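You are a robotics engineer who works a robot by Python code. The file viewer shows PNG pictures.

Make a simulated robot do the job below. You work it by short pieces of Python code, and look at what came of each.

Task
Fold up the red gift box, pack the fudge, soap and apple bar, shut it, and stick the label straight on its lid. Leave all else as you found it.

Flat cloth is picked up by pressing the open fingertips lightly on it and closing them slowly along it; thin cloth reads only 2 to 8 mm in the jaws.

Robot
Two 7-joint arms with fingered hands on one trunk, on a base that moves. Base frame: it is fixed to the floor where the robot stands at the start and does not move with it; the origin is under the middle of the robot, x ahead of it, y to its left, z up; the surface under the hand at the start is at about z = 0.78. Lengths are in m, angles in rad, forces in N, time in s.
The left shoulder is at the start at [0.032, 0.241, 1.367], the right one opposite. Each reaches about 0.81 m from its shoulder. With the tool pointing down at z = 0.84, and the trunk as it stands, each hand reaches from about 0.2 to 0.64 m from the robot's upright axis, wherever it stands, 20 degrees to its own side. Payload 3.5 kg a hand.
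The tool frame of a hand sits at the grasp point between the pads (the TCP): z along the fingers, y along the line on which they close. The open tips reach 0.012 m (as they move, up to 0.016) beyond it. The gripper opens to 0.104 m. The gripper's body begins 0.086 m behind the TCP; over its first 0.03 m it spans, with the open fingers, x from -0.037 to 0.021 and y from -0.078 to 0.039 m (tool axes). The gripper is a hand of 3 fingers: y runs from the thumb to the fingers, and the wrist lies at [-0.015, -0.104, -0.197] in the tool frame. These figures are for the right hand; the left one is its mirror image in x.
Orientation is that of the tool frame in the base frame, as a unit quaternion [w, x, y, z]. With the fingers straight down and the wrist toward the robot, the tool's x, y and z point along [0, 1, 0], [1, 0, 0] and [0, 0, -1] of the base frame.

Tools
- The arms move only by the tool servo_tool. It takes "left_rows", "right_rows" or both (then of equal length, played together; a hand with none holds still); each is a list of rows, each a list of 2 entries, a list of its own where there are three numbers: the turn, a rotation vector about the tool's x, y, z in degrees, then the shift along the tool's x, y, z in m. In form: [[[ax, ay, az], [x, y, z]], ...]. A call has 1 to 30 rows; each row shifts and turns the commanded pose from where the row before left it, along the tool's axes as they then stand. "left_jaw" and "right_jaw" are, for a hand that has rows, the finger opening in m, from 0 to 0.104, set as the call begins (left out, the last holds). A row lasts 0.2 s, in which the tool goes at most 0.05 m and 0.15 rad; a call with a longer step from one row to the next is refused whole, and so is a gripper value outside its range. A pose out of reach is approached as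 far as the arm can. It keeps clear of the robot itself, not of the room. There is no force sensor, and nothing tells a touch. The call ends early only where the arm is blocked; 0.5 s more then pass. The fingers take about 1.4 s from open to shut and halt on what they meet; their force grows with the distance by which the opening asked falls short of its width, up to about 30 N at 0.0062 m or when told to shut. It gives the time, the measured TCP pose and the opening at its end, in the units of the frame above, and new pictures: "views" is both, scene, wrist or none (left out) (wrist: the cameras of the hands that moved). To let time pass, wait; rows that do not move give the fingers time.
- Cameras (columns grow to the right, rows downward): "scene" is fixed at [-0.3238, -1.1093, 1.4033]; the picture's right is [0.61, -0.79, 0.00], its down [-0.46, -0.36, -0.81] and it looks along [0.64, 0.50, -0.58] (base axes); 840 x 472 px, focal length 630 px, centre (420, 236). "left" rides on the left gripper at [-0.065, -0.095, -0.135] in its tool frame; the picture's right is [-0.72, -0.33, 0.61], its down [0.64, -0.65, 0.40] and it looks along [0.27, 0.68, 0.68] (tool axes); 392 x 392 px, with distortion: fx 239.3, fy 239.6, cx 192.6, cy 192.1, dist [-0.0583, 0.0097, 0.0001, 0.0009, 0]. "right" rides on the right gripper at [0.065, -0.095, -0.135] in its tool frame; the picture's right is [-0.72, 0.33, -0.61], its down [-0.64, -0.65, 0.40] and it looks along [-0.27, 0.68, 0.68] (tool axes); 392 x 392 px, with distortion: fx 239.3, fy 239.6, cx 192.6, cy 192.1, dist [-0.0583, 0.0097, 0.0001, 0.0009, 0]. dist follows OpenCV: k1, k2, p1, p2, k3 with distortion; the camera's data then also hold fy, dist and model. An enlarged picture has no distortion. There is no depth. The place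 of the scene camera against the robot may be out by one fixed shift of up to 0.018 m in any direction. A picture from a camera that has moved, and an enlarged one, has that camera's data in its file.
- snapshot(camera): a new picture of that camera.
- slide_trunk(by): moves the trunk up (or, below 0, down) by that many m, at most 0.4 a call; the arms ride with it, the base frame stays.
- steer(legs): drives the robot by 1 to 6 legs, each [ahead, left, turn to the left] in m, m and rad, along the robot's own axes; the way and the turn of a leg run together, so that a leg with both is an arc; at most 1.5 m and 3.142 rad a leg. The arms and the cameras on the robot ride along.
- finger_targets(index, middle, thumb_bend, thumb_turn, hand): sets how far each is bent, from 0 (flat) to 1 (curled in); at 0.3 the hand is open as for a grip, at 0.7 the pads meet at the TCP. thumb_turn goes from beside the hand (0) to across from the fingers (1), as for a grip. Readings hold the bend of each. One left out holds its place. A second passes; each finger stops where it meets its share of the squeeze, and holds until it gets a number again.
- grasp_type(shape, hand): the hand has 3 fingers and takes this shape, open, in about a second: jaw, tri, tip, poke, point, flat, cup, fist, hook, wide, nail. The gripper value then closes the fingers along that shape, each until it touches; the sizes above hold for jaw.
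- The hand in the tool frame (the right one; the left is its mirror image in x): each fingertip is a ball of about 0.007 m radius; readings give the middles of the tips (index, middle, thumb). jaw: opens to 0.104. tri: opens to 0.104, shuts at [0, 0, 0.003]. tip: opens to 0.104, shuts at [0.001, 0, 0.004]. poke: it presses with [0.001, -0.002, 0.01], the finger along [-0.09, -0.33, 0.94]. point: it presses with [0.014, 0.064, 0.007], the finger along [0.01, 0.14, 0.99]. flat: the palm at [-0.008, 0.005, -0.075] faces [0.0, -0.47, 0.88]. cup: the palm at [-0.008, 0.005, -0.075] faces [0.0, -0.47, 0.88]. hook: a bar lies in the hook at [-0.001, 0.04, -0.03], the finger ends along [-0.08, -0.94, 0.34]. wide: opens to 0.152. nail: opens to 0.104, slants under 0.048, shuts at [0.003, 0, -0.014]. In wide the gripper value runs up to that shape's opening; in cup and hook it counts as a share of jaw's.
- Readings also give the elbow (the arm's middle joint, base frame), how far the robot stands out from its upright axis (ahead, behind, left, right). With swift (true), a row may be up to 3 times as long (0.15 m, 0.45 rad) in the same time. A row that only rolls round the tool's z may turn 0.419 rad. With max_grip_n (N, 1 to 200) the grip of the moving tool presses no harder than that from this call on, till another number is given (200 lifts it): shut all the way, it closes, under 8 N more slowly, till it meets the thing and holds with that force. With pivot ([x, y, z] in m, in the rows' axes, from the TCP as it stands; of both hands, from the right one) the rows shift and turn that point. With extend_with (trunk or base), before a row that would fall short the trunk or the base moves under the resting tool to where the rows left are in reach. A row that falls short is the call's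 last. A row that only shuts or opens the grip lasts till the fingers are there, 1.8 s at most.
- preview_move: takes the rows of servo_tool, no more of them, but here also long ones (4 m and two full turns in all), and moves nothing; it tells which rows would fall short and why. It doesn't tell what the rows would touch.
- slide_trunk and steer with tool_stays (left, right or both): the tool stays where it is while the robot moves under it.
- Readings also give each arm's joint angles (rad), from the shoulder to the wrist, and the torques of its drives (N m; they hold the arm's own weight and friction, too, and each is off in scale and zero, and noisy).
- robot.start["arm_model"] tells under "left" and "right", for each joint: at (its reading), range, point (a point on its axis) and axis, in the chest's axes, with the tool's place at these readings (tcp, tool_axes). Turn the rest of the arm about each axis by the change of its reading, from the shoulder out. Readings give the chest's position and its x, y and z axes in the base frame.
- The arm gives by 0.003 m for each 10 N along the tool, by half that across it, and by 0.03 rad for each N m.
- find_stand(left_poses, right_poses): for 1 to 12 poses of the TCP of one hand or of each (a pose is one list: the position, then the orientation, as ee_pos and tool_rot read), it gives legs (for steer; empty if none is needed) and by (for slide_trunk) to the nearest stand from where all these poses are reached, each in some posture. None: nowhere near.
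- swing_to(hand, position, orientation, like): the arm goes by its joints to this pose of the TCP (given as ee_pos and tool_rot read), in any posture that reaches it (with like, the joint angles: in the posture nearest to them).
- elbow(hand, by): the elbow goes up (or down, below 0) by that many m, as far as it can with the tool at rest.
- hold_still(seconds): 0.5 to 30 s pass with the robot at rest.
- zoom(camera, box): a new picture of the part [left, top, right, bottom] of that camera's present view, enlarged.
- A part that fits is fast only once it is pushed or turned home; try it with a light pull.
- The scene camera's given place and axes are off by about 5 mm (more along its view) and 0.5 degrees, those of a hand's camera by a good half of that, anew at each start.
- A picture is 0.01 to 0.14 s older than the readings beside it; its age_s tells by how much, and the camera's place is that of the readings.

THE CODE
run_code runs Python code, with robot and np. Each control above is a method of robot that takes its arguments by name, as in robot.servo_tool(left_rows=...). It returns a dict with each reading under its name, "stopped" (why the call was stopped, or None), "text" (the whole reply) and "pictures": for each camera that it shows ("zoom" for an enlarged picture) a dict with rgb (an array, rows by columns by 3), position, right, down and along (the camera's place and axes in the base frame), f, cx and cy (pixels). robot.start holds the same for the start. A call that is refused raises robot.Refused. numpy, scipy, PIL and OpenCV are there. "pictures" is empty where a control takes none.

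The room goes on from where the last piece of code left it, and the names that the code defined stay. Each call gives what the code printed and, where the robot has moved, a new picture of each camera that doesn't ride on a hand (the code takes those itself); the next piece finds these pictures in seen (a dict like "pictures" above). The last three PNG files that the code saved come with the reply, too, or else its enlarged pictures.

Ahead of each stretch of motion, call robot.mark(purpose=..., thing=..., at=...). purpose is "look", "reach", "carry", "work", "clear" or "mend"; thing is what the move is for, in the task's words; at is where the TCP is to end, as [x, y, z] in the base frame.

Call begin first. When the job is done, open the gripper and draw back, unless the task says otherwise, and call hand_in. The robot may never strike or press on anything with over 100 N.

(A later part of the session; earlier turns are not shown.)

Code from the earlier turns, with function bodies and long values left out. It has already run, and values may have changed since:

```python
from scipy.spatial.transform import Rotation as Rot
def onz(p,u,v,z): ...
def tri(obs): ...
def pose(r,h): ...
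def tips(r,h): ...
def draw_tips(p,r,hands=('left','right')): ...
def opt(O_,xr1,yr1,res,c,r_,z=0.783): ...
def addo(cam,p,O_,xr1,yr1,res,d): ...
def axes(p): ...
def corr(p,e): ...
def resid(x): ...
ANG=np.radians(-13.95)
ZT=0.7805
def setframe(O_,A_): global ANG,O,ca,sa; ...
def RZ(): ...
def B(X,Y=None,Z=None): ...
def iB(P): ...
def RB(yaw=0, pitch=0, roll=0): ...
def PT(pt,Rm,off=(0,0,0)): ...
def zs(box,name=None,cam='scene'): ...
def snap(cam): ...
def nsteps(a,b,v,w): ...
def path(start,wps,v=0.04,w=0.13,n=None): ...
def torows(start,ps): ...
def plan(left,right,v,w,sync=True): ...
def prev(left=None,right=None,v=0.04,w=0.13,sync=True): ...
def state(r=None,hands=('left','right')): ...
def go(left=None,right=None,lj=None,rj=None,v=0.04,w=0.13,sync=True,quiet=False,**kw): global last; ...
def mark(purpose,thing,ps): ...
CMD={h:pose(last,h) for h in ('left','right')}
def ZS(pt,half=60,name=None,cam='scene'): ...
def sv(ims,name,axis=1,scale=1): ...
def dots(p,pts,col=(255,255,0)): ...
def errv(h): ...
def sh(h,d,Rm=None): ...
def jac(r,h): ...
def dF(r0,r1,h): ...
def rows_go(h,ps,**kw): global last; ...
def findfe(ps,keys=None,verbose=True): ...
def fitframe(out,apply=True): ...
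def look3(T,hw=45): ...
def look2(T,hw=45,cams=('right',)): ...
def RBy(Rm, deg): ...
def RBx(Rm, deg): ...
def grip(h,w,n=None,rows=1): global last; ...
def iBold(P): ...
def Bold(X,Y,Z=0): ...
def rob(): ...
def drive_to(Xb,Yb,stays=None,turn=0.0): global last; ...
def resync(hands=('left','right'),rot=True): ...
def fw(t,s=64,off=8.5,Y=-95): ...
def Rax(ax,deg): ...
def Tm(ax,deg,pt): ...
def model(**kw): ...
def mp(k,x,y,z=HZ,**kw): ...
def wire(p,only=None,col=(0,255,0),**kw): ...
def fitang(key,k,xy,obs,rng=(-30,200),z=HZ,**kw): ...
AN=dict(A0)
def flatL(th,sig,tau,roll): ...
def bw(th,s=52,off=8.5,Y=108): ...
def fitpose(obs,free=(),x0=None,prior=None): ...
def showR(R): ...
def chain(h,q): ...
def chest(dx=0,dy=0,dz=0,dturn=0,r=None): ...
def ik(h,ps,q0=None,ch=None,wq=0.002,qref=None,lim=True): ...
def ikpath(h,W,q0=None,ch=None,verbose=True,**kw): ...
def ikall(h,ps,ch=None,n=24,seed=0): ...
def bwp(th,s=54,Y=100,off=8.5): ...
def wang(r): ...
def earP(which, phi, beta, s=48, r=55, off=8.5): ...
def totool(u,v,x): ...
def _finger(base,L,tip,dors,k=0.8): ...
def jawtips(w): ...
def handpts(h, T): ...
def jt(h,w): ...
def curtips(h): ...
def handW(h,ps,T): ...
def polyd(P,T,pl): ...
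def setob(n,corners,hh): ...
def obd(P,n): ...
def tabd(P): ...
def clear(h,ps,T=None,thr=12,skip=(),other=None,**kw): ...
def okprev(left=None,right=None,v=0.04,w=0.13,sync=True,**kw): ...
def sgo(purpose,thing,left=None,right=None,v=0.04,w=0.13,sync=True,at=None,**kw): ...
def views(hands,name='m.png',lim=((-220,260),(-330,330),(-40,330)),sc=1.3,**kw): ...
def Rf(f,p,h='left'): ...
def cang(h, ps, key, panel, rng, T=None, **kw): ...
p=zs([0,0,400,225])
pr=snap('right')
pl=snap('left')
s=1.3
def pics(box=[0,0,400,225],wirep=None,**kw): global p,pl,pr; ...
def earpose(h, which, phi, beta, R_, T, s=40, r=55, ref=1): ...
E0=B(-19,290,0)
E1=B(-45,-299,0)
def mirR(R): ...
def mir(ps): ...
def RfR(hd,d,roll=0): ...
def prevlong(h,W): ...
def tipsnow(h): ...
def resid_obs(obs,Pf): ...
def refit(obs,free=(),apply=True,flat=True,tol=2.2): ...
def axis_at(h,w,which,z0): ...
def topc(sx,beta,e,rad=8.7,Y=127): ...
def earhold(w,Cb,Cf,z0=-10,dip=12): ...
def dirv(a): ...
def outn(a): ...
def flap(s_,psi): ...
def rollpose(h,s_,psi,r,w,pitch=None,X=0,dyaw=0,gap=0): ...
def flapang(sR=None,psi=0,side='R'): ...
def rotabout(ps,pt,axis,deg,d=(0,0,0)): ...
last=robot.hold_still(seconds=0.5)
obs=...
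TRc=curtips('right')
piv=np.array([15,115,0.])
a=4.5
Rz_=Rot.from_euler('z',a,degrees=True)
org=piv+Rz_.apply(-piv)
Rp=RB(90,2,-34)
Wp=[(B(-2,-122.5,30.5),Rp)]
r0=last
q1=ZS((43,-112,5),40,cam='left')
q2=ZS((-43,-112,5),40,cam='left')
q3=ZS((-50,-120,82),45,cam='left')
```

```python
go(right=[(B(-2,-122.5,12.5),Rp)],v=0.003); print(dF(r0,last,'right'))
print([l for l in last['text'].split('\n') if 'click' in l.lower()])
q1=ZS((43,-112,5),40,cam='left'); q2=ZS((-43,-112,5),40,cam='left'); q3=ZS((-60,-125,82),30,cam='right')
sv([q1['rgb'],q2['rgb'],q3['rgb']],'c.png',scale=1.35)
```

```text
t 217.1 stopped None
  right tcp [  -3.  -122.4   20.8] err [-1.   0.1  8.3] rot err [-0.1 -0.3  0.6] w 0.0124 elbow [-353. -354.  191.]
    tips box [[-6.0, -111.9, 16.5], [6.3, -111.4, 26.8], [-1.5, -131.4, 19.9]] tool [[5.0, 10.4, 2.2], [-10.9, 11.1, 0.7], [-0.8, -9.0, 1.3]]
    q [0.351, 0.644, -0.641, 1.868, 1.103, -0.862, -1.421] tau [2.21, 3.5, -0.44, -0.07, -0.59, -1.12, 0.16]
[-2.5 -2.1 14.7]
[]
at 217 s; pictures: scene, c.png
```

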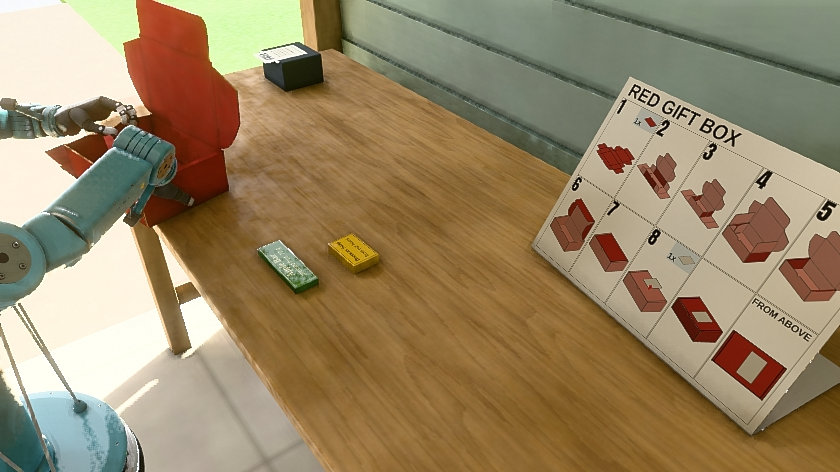

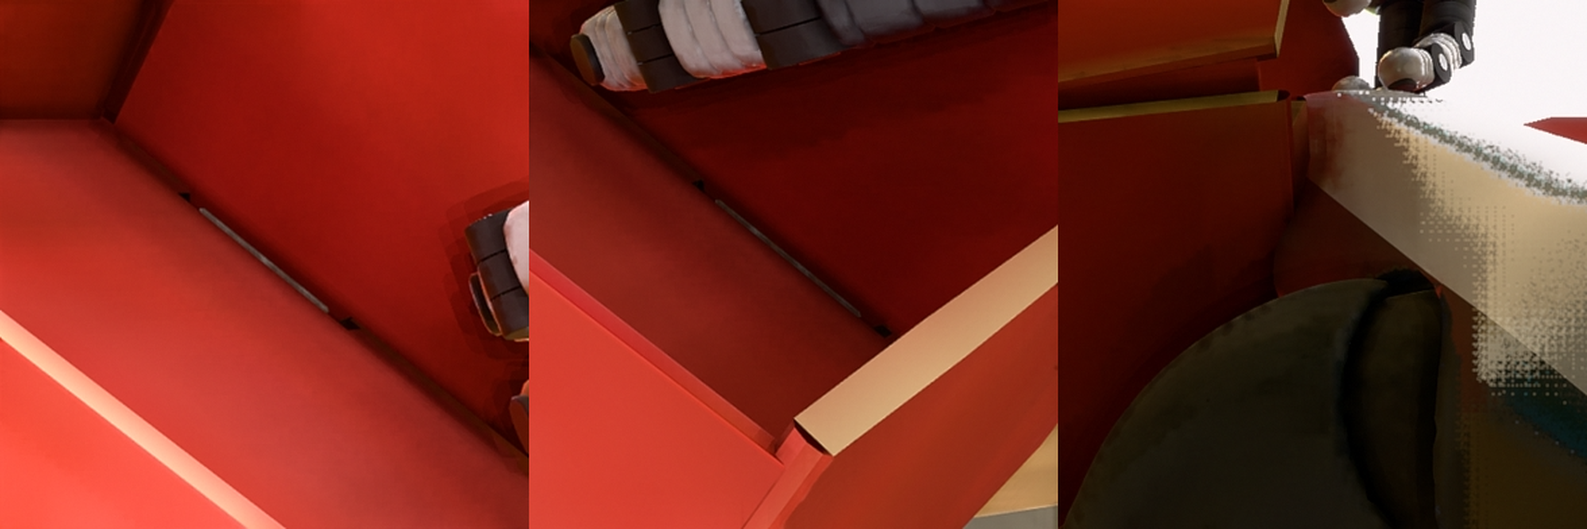

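```python
qa=ZS((43,-116,3),25,cam='left')
go(right=[(B(-2,-122.5,4),Rp)],v=0.003); print(dF(r0,last,'right'))
print(last['text'])
q1=ZS((43,-116,3),25,cam='left'); q2=ZS((-43,-116,3),25,cam='left')
sv([qa['rgb'],q1['rgb'],q2['rgb']],'c.png',scale=1.35)
```

```text
t 217.9 stopped None
  right tcp [  -3.5 -122.3   17.6] err [-1.5  0.2 13.6] rot err [0.1 0.4 0.8] w 0.0107 elbow [-349. -354.  188.]
    tips box [[-7.1, -112.0, 12.0], [6.7, -110.2, 23.2], [-1.2, -131.7, 16.9]] tool [[6.2, 10.1, 3.0], [-11.4, 12.2, 1.4], [-1.7, -9.5, 1.6]]
    q [0.356, 0.639, -0.644, 1.855, 1.105, -0.867, -1.414] tau [-1.08, 4.68, -2.16, -3.15, -1.72, -1.62, -0.21]
[-8.  -2.5 26.6]
t: 217.9
left_ee_pos: [0.1894, 0.0296, 0.8562]
left_tool_rot: [0.503, 0.662, 0.396, -0.391]
left_grip_width: 0.0157
left_shape: fingers
left_bend: [0.52, 0.5, 0.76, 1.0]
left_fingertips: [[-0.0062, 0.0298, 0.0043], [0.0118, 0.033, 0.0035], [-0.0004, -0.0002, 0.0015]]
left_joint angles: [-0.103, 0.208, 0.0, 1.627, 2.002, -0.876, -0.686]
left_joint torques: [3.39, 2.45, 0.63, 4.9, 0.68, -0.21, 0.05]
left_elbow: [-0.1398, 0.3026, 0.916]
right_ee_pos: [0.1719, -0.204, 0.7981]
right_tool_rot: [0.289, 0.031, 0.957, 0.009]
right_grip_width: 0.0107
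right_shape: jaw
right_bend: [0.69, 0.68, 0.67, 1.0]
right_fingertips: [[0.0062, 0.0101, 0.003], [-0.0114, 0.0122, 0.0014], [-0.0017, -0.0095, 0.0016]]
right_joint angles: [0.356, 0.639, -0.644, 1.855, 1.105, -0.867, -1.414]
right_joint torques: [-1.08, 4.68, -2.16, -3.15, -1.72, -1.62, -0.21]
right_elbow: [-0.1869, -0.4143, 0.9685]
right joints allow a turn about the tool's z of: [1.222, -3.84]
trunk travel left (down, up): [-0.308, 0.446]
robot x, y, heading: [-0.2296, 0.0125, -0.236]
stands out: [0.474, 0.24, 0.362, 0.483]
chest position: [-0.1942, 0.0036, 1.2134]
chest axes: [[0.9659, -0.2298, -0.1194], [0.2314, 0.9729, -0.0004], [0.1162, -0.0273, 0.9928]]
at 218 s; pictures: scene, c.png
```

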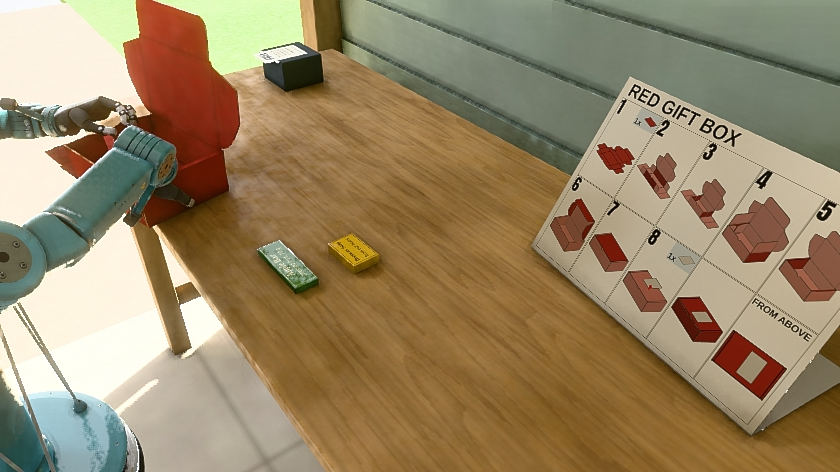

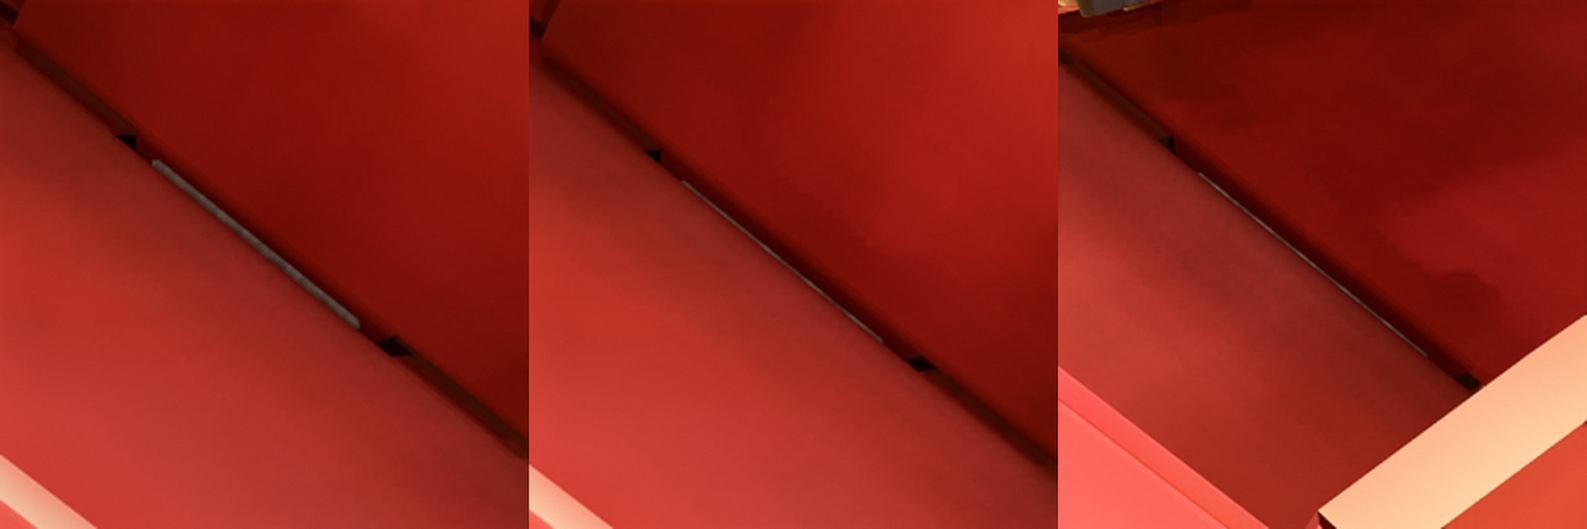

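```python
qa=q1
go(right=[(B(-2,-122.5,0),RB(90,2,-35.5))],v=0.002); print(dF(r0,last,'right'))
q1=ZS((43,-116,3),25,cam='left'); q2=ZS((-43,-116,3),25,cam='left')
sv([qa['rgb'],q1['rgb'],q2['rgb']],'c.png',scale=1.35)
```

```text
t 218.7 stopped None
  right tcp [  -3.4 -121.8   17.3] err [-1.4  0.7 17.3] rot err [0.  1.2 0.9] w 0.011 elbow [-350. -354.  191.]
    tips box [[-6.9, -111.5, 11.7], [7.1, -111.2, 22.9], [-1.0, -131.2, 16.6]] tool [[6.2, 10.1, 3.0], [-11.6, 10.7, 1.6], [-1.7, -9.5, 1.6]]
    q [0.353, 0.639, -0.646, 1.854, 1.103, -0.855, -1.424] tau [-3.74, 5.45, -4.53, -4.52, -1.92, -2.28, -0.5]
[-9.4 -4.1 33.5]
at 219 s; pictures: scene, c.png
```

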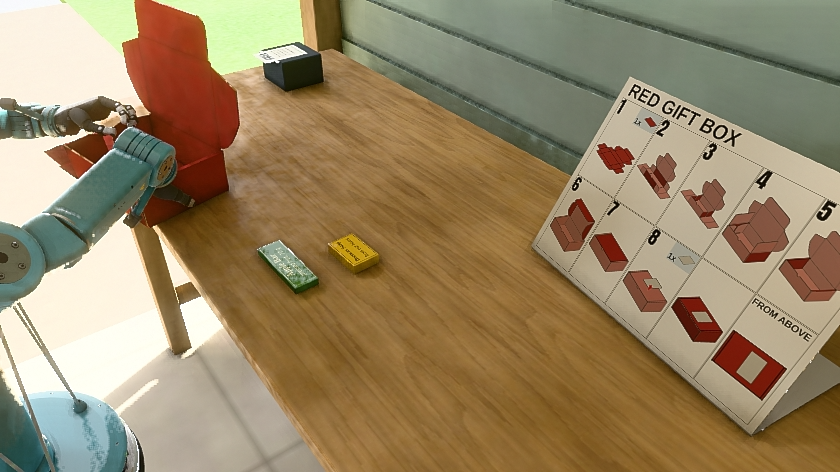

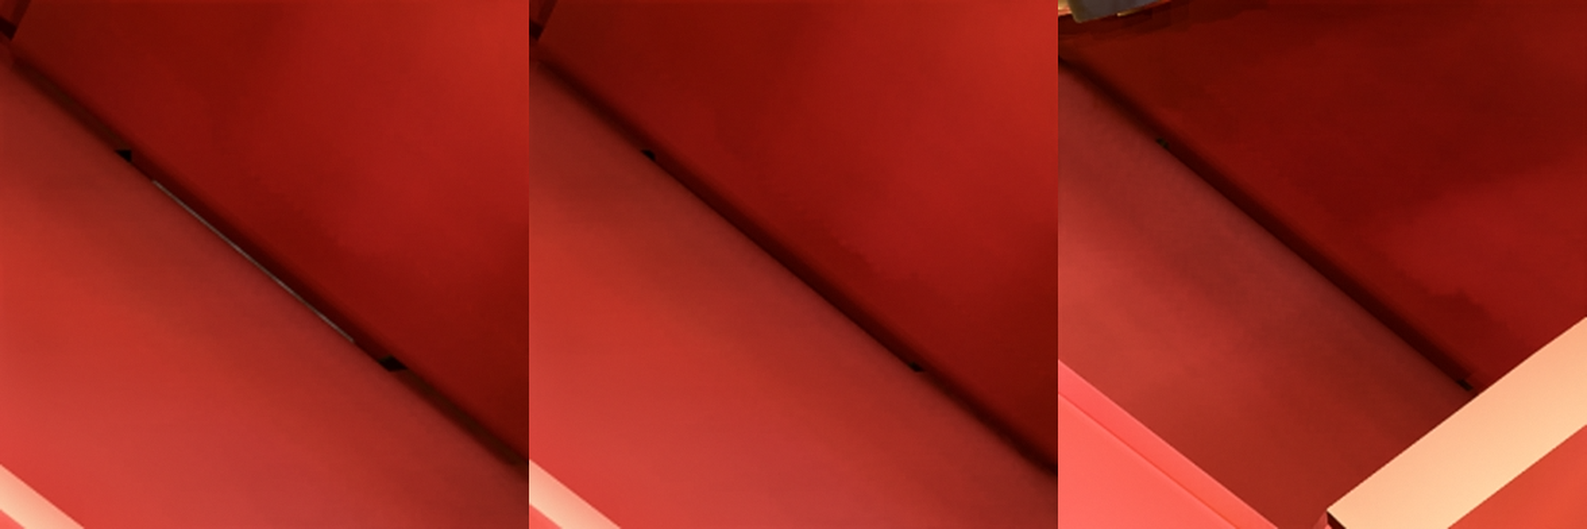

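```python
from scipy.optimize import minimize
def segd(P,a,b):
    d=b-a; t=np.clip((P-a)@d/(d@d),0,1); return np.linalg.norm(P-(a+t[:,None]*d),axis=1),t
def simflap(path_,h='left',s0=0,psi0=0,sets=(0,0),k=0.005,rng_=50,verbose=True,every=1):
    x=np.array([s0,psi0],float); st=np.array(sets,float); sg=1 if h=='left' else -1; out=[]
    for n_,(ps,w_) in enumerate(path_):
        N,P,Rr=handW(h,ps,jt(h,w_)); m=np.abs(P[:,0])<80+Rr*0.5; Q=np.stack([sg*P[m,1],P[m,2]],1); R2=Rr[m]; Nn=np.array(N)[m]
        def gaps(x):
            M,I=flap(*x); E=I+76.5*dirv(x[0]+x[1]); S=np.array([125,1.4])
            return [(segd(Q,a,b)) for a,b in ((S,M),(M,I),(I,E))]
        def en(x):
            e=0
            for a,a0,c in ((x[0],st[0],1),(x[1]/2,st[1]/2,2)):
                d=abs(a-a0); e+=c*k*(d*d/2 if d<rng_ else rng_*(d-rng_/2)+0.05*(d-rng_)**2)
            e+=0.05*max(x[0]-91,0)**2
            for d,t in gaps(x): e+=(np.maximum(R2+1.4-d,0)**2).sum()*0.15
            return e
        x=minimize(en,x,method='Nelder-Mead',options=dict(initial_simplex=[x,x+[1,0],x+[0,1]],xatol=0.05,fatol=1e-5)).x
        st=np.maximum(st,[x[0]-rng_,x[1]-2*rng_]); c=[]
        for nm,L_,(d,t) in zip('omi',(78,6.5,76.5),gaps(x)):
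            g=d-R2-1.4
            for pre_ in ('t','m','i','p'):
                mm=np.array([q[0]==pre_ for q in Nn])
                if mm.any() and g[mm].min()<0.3: j=np.where(mm)[0][np.argmin(g[mm])]; c.append('%s:%s@%.0f'%(nm,Nn[j],t[j]*L_))
        out.append((x.copy(),c))
        if verbose and n_%every==0: print(iB(ps[0]).round(0),w_,x.round(0),c)
    return out
def fpose(h,Y,Z,w,pitch,X=0,dyaw=0):
    sg=1 if h=='left' else -1
    return PT((X,sg*Y,Z),RB(-90*sg+dyaw*sg,pitch,0),(0,w*500+7,3.7))
def dense(W,w_,start,v=0.003): return [(ps,w_) for ps in path(start,W,v,0.02)]
wl=0.058
FP=[(258,-58,46,-38,22),(250,-10,48,-38,18),(232,42,50,-32,12),(200,84,52,-20,6),(160,104,54,-8,2),(122,104,52,0,0),(92,99,42,0,0),(70,88,27,0,0)]
WL=[fpose('left',Y,Z,wl,pt,X,dy) for Y,Z,pt,X,dy in FP]
for k_,r_ in ((0.005,50),):
    o=simflap(dense(WL[1:],wl,WL[0]),every=6,rng_=r_)
print(o[-1])
```

```text
[-48. 283. -78.] 0.058 [0. 0.] []
[-48. 281. -60.] 0.058 [4. 4.] ['i:m1@75']
[-47. 277. -43.] 0.058 [9. 8.] ['i:m1@61']
[-45. 273. -26.] 0.058 [14. 12.] ['i:m1@61']
[-43. 268.  -8.] 0.058 [19. 17.] ['i:m1@62']
[-39. 262.   8.] 0.058 [23. 22.] ['i:m1@64']
[-36. 254.  23.] 0.058 [27. 27.] ['i:m1@67']
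[-31. 244.  38.] 0.058 [35. 25.] ['i:m2@38']
[-26. 232.  52.] 0.058 [41. 31.] ['i:m2@40']
[-21. 220.  62.] 0.058 [46. 38.] ['i:m2@42']
[-15. 204.  71.] 0.058 [55. 35.] ['i:m2@42', 'i:i3@26']
[-10. 188.  77.] 0.058 [67. 27.] ['i:m3@24', 'i:i3@24']
[ -5. 171.  78.] 0.058 [78. 23.] ['i:m3@19', 'i:i3@19']
[ -1. 153.  78.] 0.058 [89. 21.] ['i:m3@16', 'i:i3@17']
[  0. 135.  78.] 0.058 [93. 51.] ['i:m3@18', 'i:i3@18']
[ -0. 119.  78.] 0.058 [92. 77.] ['i:m3@31', 'i:i3@31']
[ -0. 109.  77.] 0.058 [91. 87.] ['i:m3@42', 'i:i3@42']
[ -0. 104.  75.] 0.058 [88. 96.] ['o:t3@54', 'i:m3@52', 'i:i3@52']
(array([88.39987554, 96.05833815]), ['o:t3@54', 'i:m3@52', 'i:i3@52'])
at 219 s; pictures: none, as the robot has not moved
```

```python
wl=0.062
FP=[(264,-58,44,-38,22),(256,-10,46,-38,18),(240,42,48,-32,12),(210,88,50,-20,6),(168,118,52,-8,2),(126,126,52,0,0),(92,117,46,0,0),(68,92,28,0,0)]
WL=[fpose('left',Y,Z,wl,pt,X,dy) for Y,Z,pt,X,dy in FP]
for r_ in (50,75):
    o=simflap(dense(WL[1:],wl,WL[0]),every=7,rng_=r_); print(o[-1])
```

```text
[-49. 291. -79.] 0.062 [0. 0.] []
[-48. 288. -58.] 0.062 [5. 5.] ['i:m1@76']
[-47. 284. -38.] 0.062 [10.  9.] ['i:m1@67']
[-45. 279. -17.] 0.062 [15. 15.] ['i:m1@67']
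[-41. 273.   2.] 0.062 [20. 20.] ['i:m1@70']
[-37. 265.  21.] 0.062 [25. 25.] ['i:m1@74']
[-31. 255.  39.] 0.062 [32. 26.] ['i:m2@47']
[-25. 243.  55.] 0.062 [38. 33.] ['i:m2@50']
[-20. 229.  69.] 0.062 [42. 40.] ['i:m2@54']
[-14. 212.  82.] 0.062 [49. 43.] ['i:m2@59', 'i:i3@43']
[ -9. 194.  90.] 0.062 [57. 45.] ['i:m3@44', 'i:i3@44']
[ -4. 175.  96.] 0.062 [67. 44.] ['i:m3@44', 'i:i3@44']
[ -0. 154.  98.] 0.062 [76. 45.] ['i:m3@44', 'i:i3@45']
[  0. 132.  95.] 0.062 [89. 42.] ['i:m3@41', 'i:i3@41']
[ -0. 116.  90.] 0.062 [91. 59.] ['i:m3@43', 'i:i3@43']
[ -0. 107.  84.] 0.062 [91. 76.] ['i:m3@49', 'i:i3@48']
(array([87.48487675, 92.793979  ]), ['o:t3@56', 'i:m3@56', 'i:i3@56'])
[-49. 291. -79.] 0.062 [0. 0.] []
[-48. 288. -58.] 0.062 [5. 5.] ['i:m1@76']
[-47. 284. -38.] 0.062 [10.  9.] ['i:m1@67']
[-45. 279. -17.] 0.062 [15. 15.] ['i:m1@67']
[-41. 273.   2.] 0.062 [20. 20.] ['i:m1@70']
[-37. 265.  21.] 0.062 [25. 25.] ['i:m1@74']
[-31. 255.  39.] 0.062 [32. 26.] ['i:m2@47']
[-25. 243.  55.] 0.062 [38. 33.] ['i:m2@50']
[-20. 229.  69.] 0.062 [42. 40.] ['i:m2@54']
[-14. 212.  82.] 0.062 [49. 43.] ['i:m2@59', 'i:i3@43']
[ -9. 194.  90.] 0.062 [53. 53.] ['i:m3@47', 'i:i3@48']
[ -4. 175.  96.] 0.062 [52. 72.] ['i:m3@59', 'i:i3@60']
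[ -0. 154.  98.] 0.062 [58. 76.] ['o:t3@78', 'm:t3@0', 'i:m3@64', 'i:i3@64']
[  0. 132.  95.] 0.062 [72. 74.] ['o:t3@69', 'i:m3@59', 'i:i3@59']
[ -0. 116.  90.] 0.062 [81. 75.] ['o:t3@62', 'i:m3@55', 'i:i3@55']
[ -0. 107.  84.] 0.062 [87. 81.] ['o:t3@58', 'i:m3@54', 'i:i3@54']
(array([86.96839292, 93.29030352]), ['o:t3@56', 'i:m3@57', 'i:i3@57'])
at 219 s; pictures: none, as the robot has not moved
```

```python
AN.update(sR=90,mR=90,iR=90,efR=90,ebR=90,f=84,b=84)
wl=0.062
FP=[(259,-60,44,-38,22),(252,-10,46,-38,18),(238,42,48,-32,12),(209,86,50,-20,6),(168,113,52,-8,2),(126,121,52,0,0),(92,114,46,0,0),(68,92,28,0,0)]
WL=[fpose('left',Y,Z,wl,pt,X,dy) for Y,Z,pt,X,dy in FP]
La=[sh('left',[0,8,24])+(0.015,),(B(-15,215,108),RB(-20,10,-58)),(B(-52,335,40),RB(-55,34,-16)),fpose('left',312,-48,wl,44,-45,25),WL[0]+(0.025,)]
HR=(B(16,-18,8.5),RB(90,0.5,-6))
Ra=[(B(-2,-122,24),Rp,0.02),(B(-4,-118,112),RB(90,2,-24)),(B(10,-30,112),RB(90,1,-10)),(B(16,-18,26),HR[1]),HR+(0.008,)]
P_,N_=plan(La,Ra,0.04,0.13)
for a_,b_ in zip(P_['left'],P_['right']): print(iB(a_[0]).round(0),clear('left',a_,jt('left',wl),other=(b_,jt('right',0.06)),thr=14),clear('right',b_,jt('right',0.06),thr=6))
ikpath('left',La+WL[1:])
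okprev(left=La,right=Ra); prevlong('left',La+WL[1:]+[rollpose('left',89,122,54,0.058,14)[0],(B(0,122,32),RB(-90,1,0)),(B(0,122,15),RB(-90,2,34))])
```

```text
[  2. 115.  88.] {'efL': 't2 -6', 'ebL': 'm2 13'} {'floor': 'i3 -7', 'efR': 'palm -8', 'sR': 'palm -10', 'mR': 'palm -12', 'iR': 'palm -10', 'table': 'i3 -5'}
[  2. 120.  97.] {'efL': 't3 -2'} {'floor': 'i3 3', 'efR': 'palm 2', 'sR': 'palm 1', 'mR': 'palm -2', 'iR': 'palm -1', 'table': 'i3 5'}
[  0. 132. 101.] {'efL': 't3 3'} {}
[ -4. 156. 105.] {} {}
[ -9. 184. 107.] {} {}
[-14. 209. 108.] {} {}
[-18. 228. 107.] {} {}
[-23. 247. 105.] {} {}
[-28. 265. 100.] {} {}
[-33. 283.  93.] {} {}
[-38. 300.  84.] {} {}
[-43. 314.  74.] {} {}
[-47. 325.  62.] {} {}
[-50. 332.  50.] {} {}
[-53. 336.  34.] {} {}
[-55. 337.   1.] {} {}
[-57. 338. -40.] {} {}
[-58. 339. -69.] {} {'floor': 'i3 3', 'table': 'i3 6'}
[-57. 334. -77.] {} {'floor': 'i3 -1', 'table': 'i3 1'}
[-54. 314. -82.] {'iL': 'm1 12'} {'floor': 'i3 -4', 'table': 'i3 -1'}
[-49. 287. -84.] {'iL': 'm1 4'} {'floor': 'i3 -5', 'table': 'i3 -2'}
 q [-0.12  0.25  0.01  1.72  1.98 -0.84 -0.6 ] e 0.0 elbow [-348.  378.  140.] wrist [-78. 329.  86.]
 q [-0.28  0.57  0.17  2.04  1.57 -0.85  0.05] e 0.1 elbow [-362.  474.  188.] wrist [-90. 410. 188.]
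 q [-0.37  0.45  0.5   1.75  1.86 -1.23 -1.25] e 0.1 elbow [-397.  454.  183.] wrist [-129.  521.  137.]
 q [-0.1   0.37  0.44  1.06  1.91 -1.52 -2.08] e 0.1 elbow [-334.  421.  155.] wrist [-134.  538.   -2.]
 q [-0.05  0.3   0.36  1.08  1.85 -1.47 -2.08] e 0.0 elbow [-326.  399.  145.] wrist [-115.  489.  -14.]
 q [-0.1   0.33  0.36  1.29  1.87 -1.5  -1.92] e 0.0 elbow [-337.  408.  149.] wrist [-99. 488.  27.]
 q [-0.08  0.37  0.33  1.43  1.91 -1.54 -1.77] e 0.0 elbow [-328.  417.  152.] wrist [-68. 480.  71.]
 q [ 0.01  0.38  0.27  1.5   1.92 -1.56 -1.64] e 0.0 elbow [-304.  415.  152.] wrist [-31. 455. 106.]
 q [ 0.1   0.35  0.19  1.53  1.9  -1.55 -1.56] e 0.0 elbow [-280.  400.  149.] wrist [ -1. 414. 124.]
 q [ 0.16  0.3   0.11  1.55  1.85 -1.51 -1.52] e 0.0 elbow [-264.  381.  145.] wrist [ 15. 372. 132.]
 q [ 0.17  0.28  0.03  1.64  1.71 -1.43 -1.42] e 0.0 elbow [-262.  372.  143.] wrist [ 15. 335. 151.]
 q [ 0.23  0.31 -0.11  1.8   1.38 -1.4  -1.15] e 0.0 elbow [-246.  373.  147.] wrist [ 15. 288. 202.]
21 rows: every row is in reach
every row is in reach
at 219 s; pictures: scene
```

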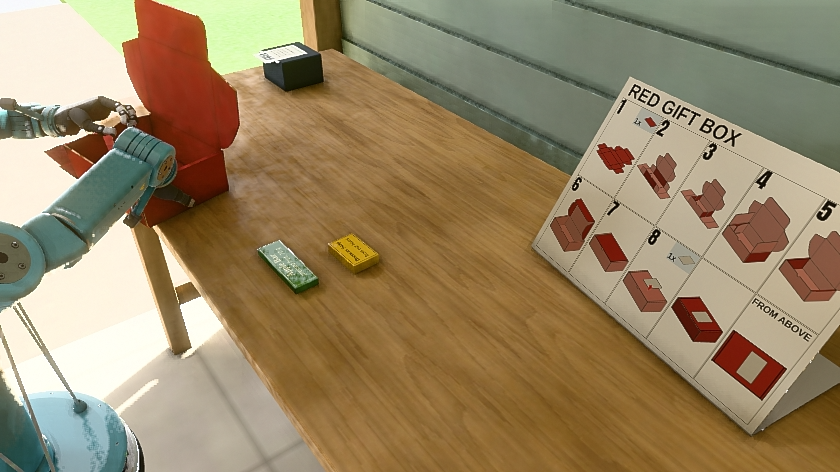

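```python
pics([0,0,400,225])
sv([wire(p,only=['sL','iL','lid','f','sR'])],'s.png',scale=1.3); sv([wire(pl,only=['sR','f','lid','floor']),wire(pr,only=['sR','f','floor'])],'h.png',scale=2)
```

```text
at 219 s; pictures: s.png, h.png
```

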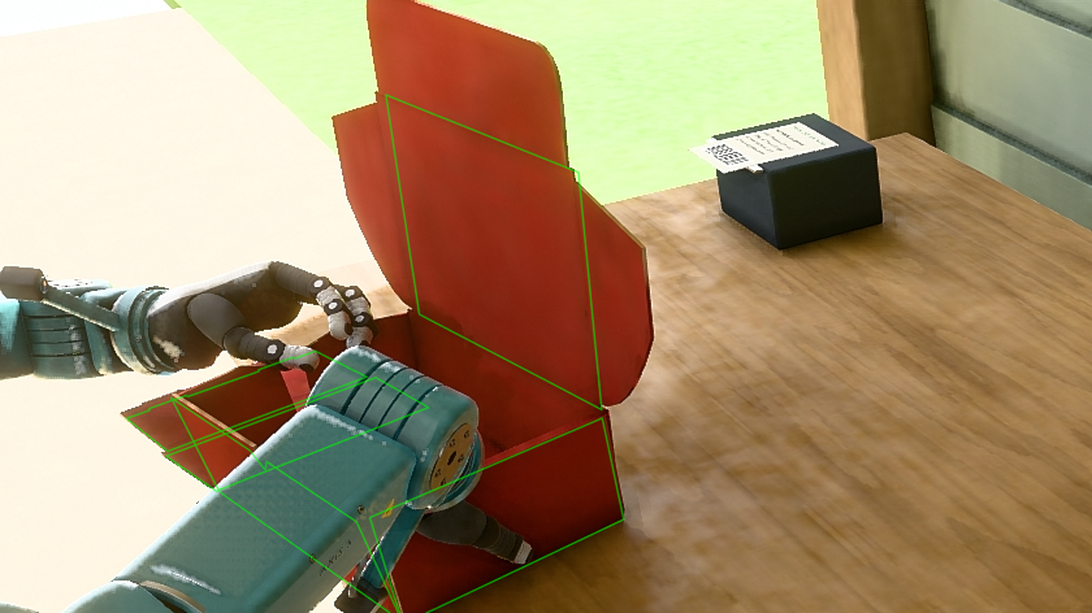

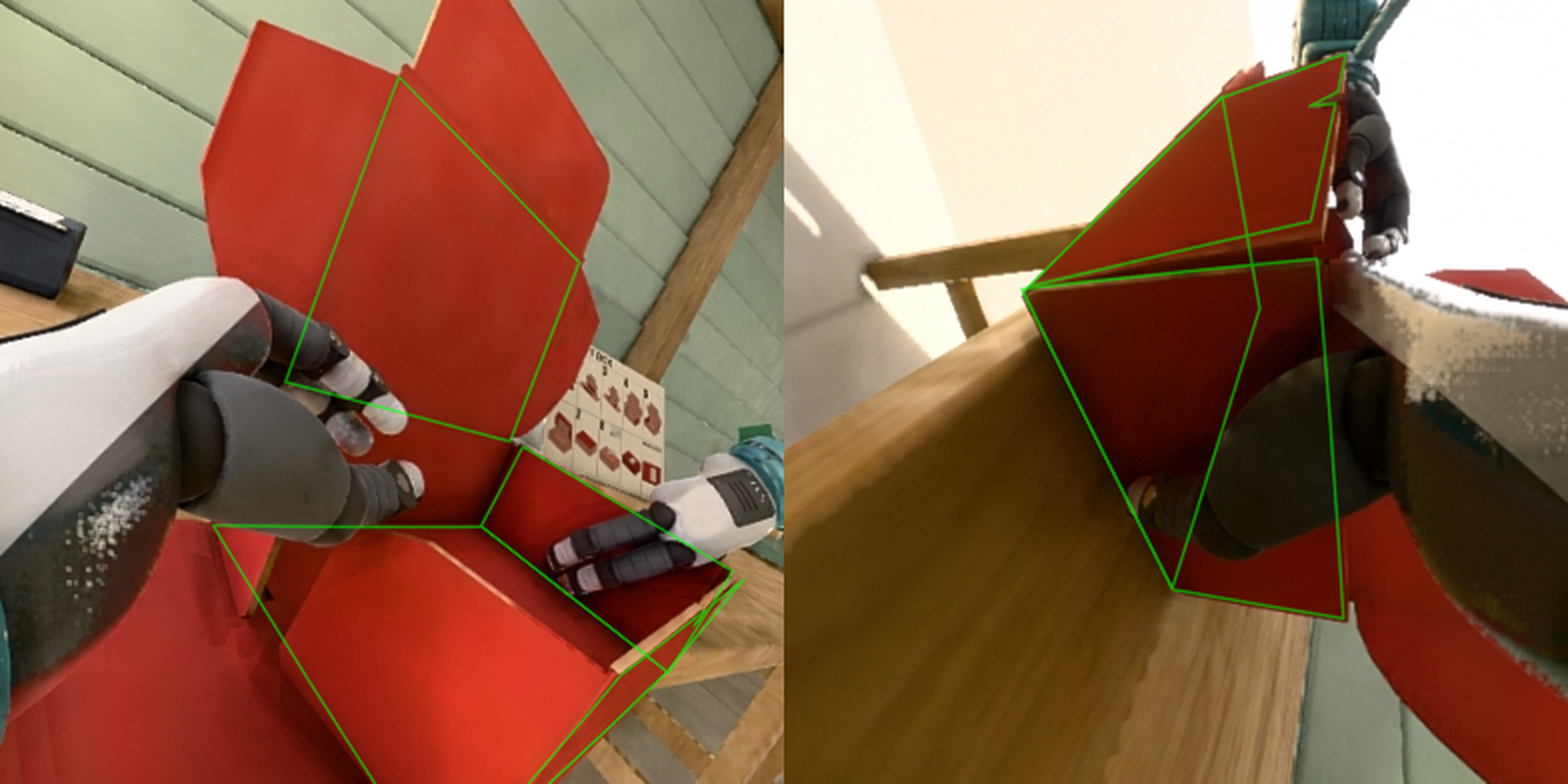

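```python
La[0]=sh('left',[0,3,30])+(0.015,)
sgo('reach','left side wall of the red gift box',left=La,right=Ra,lj=wl,rj=0.06,max_grip_n=200)
pics([0,30,400,255],wirep=['sL','iL','lid','f','sR','floor'])
```

```text
22 rows: every row is in reach
t 224.3 stopped None
  left tcp [-50.  285.8 -82.8] err [-0.8 -0.9  0.9] rot err [-0.1 -0.3  0. ] w 0.0608 elbow [-326.  415.  151.]
    tips box [[-44.3, 255.6, -59.3], [-28.2, 261.1, -60.2], [-59.8, 309.9, -112.0]] tool [[-6.0, 38.0, 4.1], [11.0, 38.0, 5.3], [0.0, -39.0, 2.8]]
    q [-0.075, 0.367, 0.251, 1.082, 1.963, -1.405, -2.1] tau [2.82, 5.48, 1.81, 3.19, 0.83, -0.45, 0.1]
  right tcp [ 16.3 -15.9  14.8] err [0.3 2.1 6.3] rot err [-0.3 -0.4  0. ] w 0.0598 elbow [-228. -268.  200.]
    tips box [[10.3, 21.8, 10.5], [28.1, 21.3, 12.5], [16.3, -54.6, 11.3]] tool [[6.5, 37.6, 4.1], [-11.5, 37.1, 4.1], [0.4, -38.8, 3.0]]
    q [0.735, 0.274, -0.86, 1.468, 1.126, -1.246, -1.052] tau [5.17, 0.26, 0.31, 1.5, -0.47, 0.14, 0.02]
at 224 s; pictures: scene, s.png, h.png
```

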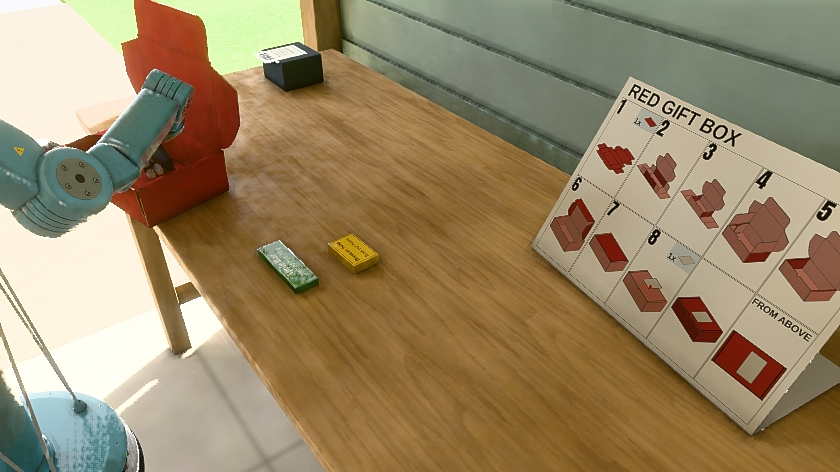

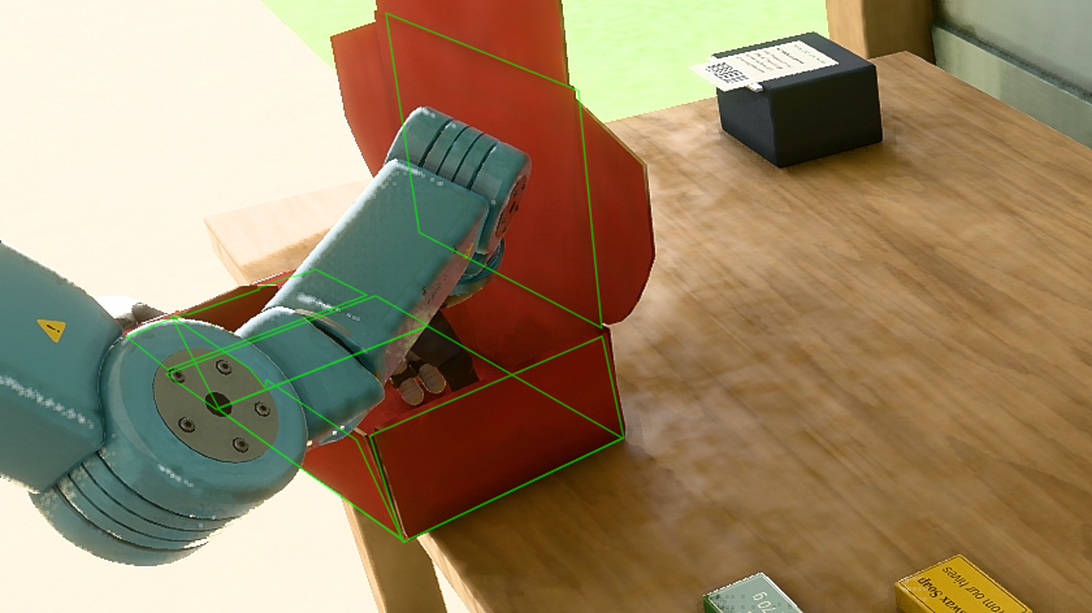

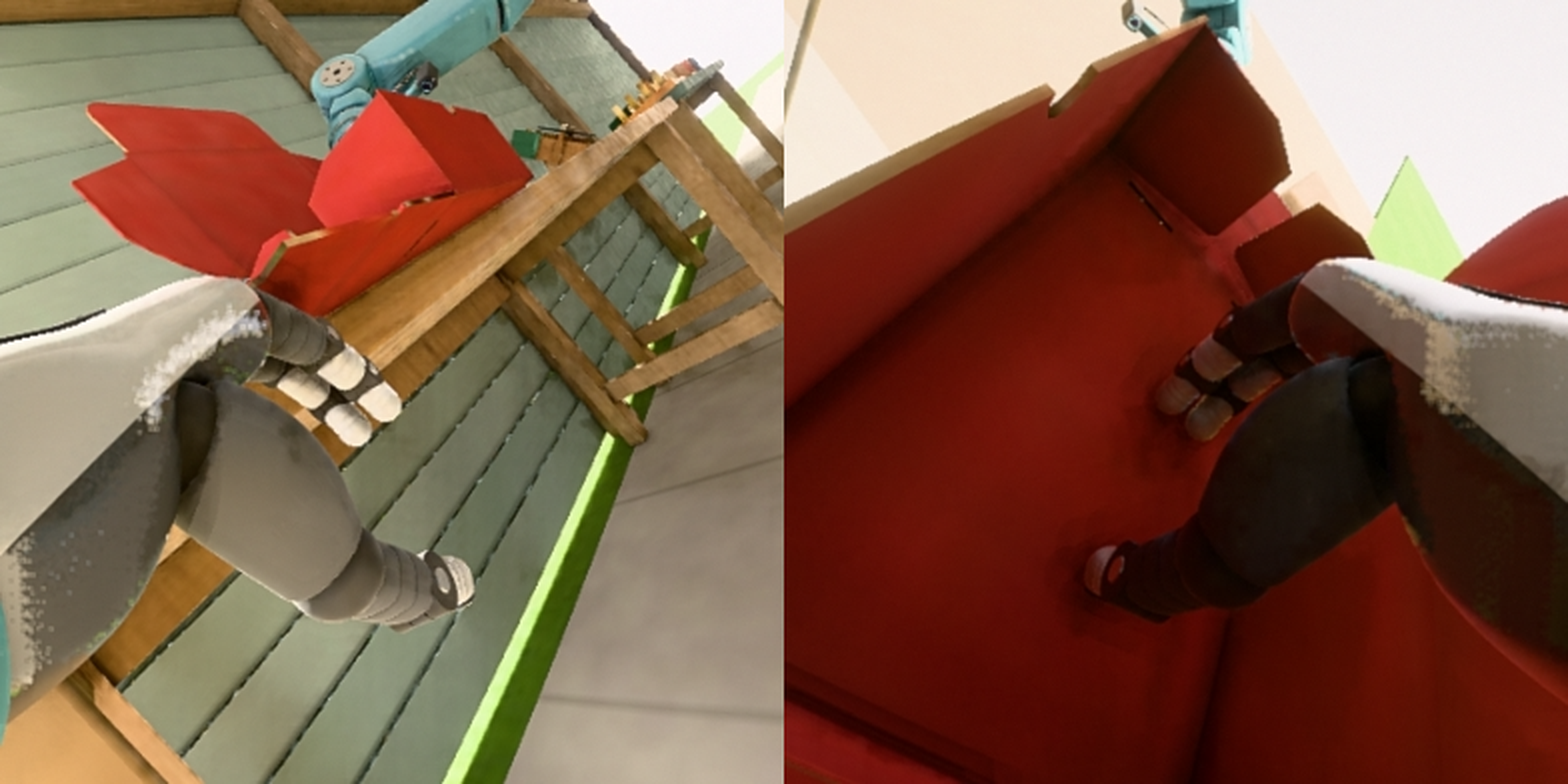

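```python
obs=[(pr,((1203-784)/2,19/2),'f',(-158.5,122,1.4)),(pr,((1290-784)/2,172/2),'efL',(-140,199,1.4)),(pr,((1279-784)/2,121/2),'efL',(-152.5,175,1.4)),(pr,((1322-784)/2,204/2),'ebL',(140,199,1.4)),(pr,((1150-784)/2,206/2),'floor',(-43,118.6)),(pl,(378/2,91/2),'f',(-158.5,122,1.4)),(pl,(309/2,204/2),'efL',(-140,199,1.4)),(pl,(287/2,238/2),'iL',(-75,285,1.4)),(pl,(532/2,178/2),'floor',(-82,-125,0)),(pl,(454/2,192/2),'floor',(-82,124,1.4)),(pl,(489/2,114/2),'f',(-158.5,-122,1.4)),(p,(623/s,437/s),'floor',(82,-126,0)),(p,(404/s,540/s),'floor',(-82,-126,0)),(p,(575/s,88/s),'lid',(317,-114)),(pl,(127/2,153/2),'lid',(317,114))]
refit(obs,['f','b','lid','efL','ebL'])
sv([wire(pl,only=['efL','ebL','sL','iL']),wire(pr,only=['efL','ebL','floor'])],'h.png',scale=2)
print(mp('efL',-84,195).round(1),mp('ebL',84,195).round(1))
```

```text
pose [-1.7 -1.3  0.1  0.1 -0.   1.1] {'f': np.float64(85.2), 'b': np.float64(83.9), 'lid': np.float64(0.7), 'efL': np.float64(79.3), 'ebL': np.float64(72.5)} rms 1.28
  res [0.9, 0.5, 1.0, 0.0, 1.5, 1.6, 1.1, 3.2, 2.4, 1.4, 4.9, 1.9, 4.1, 2.7, 3.4]
  applied
[ -9.8 135.6  10.4] [ 12.1 144.   11.8]
at 224 s; pictures: h.png
```

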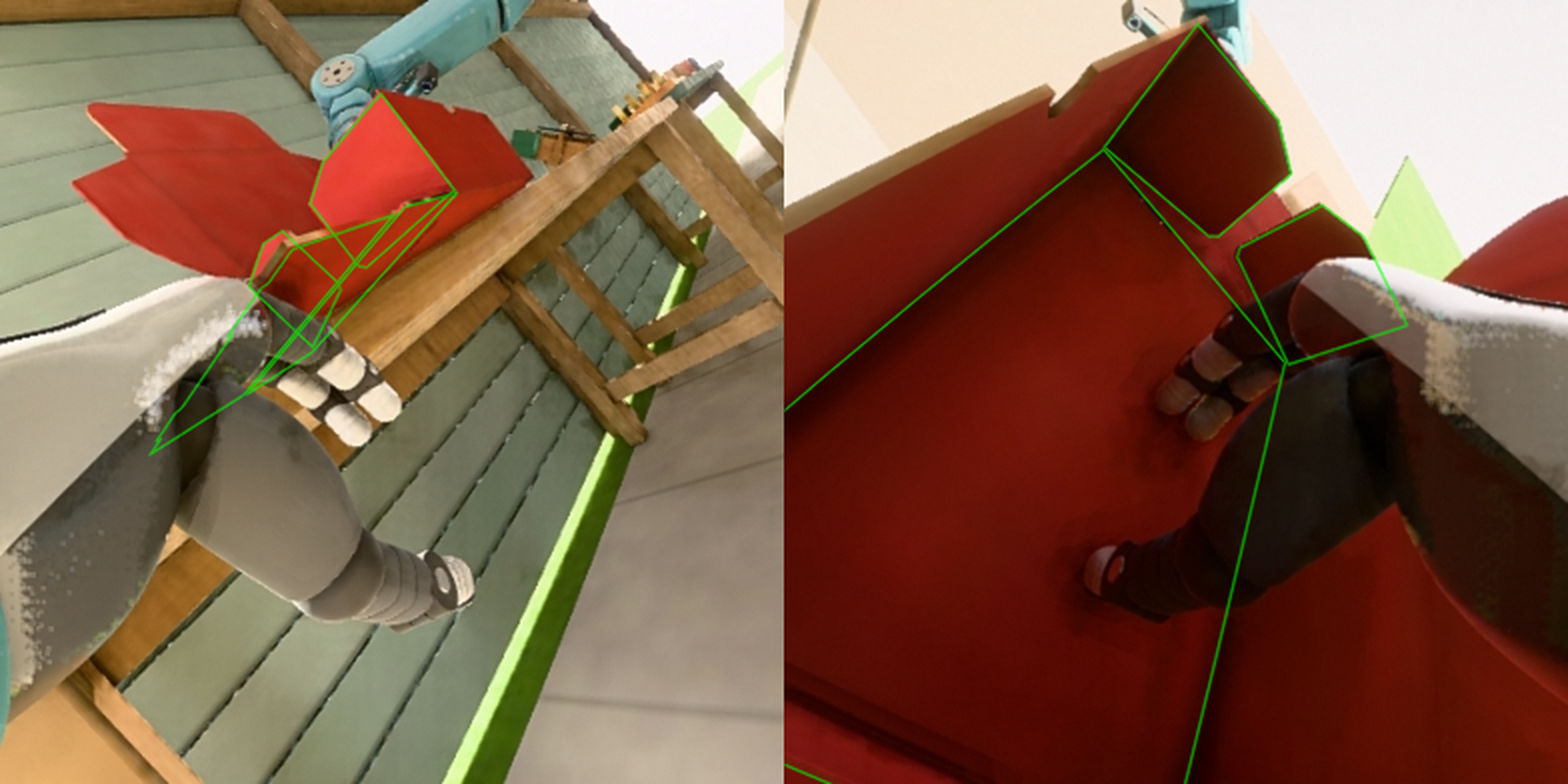

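```python
WL=[fpose('left',Y,Z,wl,pt,X,dy) for Y,Z,pt,X,dy in FP]
Wm=fpose('left',234,50,wl,48.5,-30,11)
print(simflap(dense([WL[1],WL[2],Wm],wl,WL[0]),verbose=False)[-1])
r0=last
sgo('work','left side wall of the red gift box',left=[WL[1],Wm+(0.014,)],v=0.02,w=0.1,at=WL[-1])
print(dF(r0,last,'left'),dF(r0,last,'right'))
pics([0,30,400,255])
sv([wire(pl,only=['sL','iL'],**flapang(31,27,'L')),wire(pr,only=['efL','ebL'])],'h.png',scale=2)
```

```text
(array([26.01958206, 26.49401989]), ['i:m1@72'])
7 rows: every row is in reach
t 226.2 stopped None
  left tcp [-35.6 263.1  23.6] err [-0.2  1.6 -0.4] rot err [ 0.2 -0.   0.1] w 0.0614 elbow [-323.  442.  163.]
    tips box [[-36.1, 234.1, 49.2], [-19.3, 236.4, 48.5], [-40.1, 286.5, -7.4]] tool [[-6.0, 38.0, 4.1], [11.0, 38.0, 5.3], [0.0, -39.0, 2.8]]
    q [-0.133, 0.438, 0.255, 1.48, 2.005, -1.45, -1.782] tau [3.97, 5.27, 2.31, 3.96, 1.36, -0.24, 0.07]
[-1.6  0.6 -2. ] [ 0.3 -0.6 -0.1]
at 226 s; pictures: scene, s.png, h.png
```

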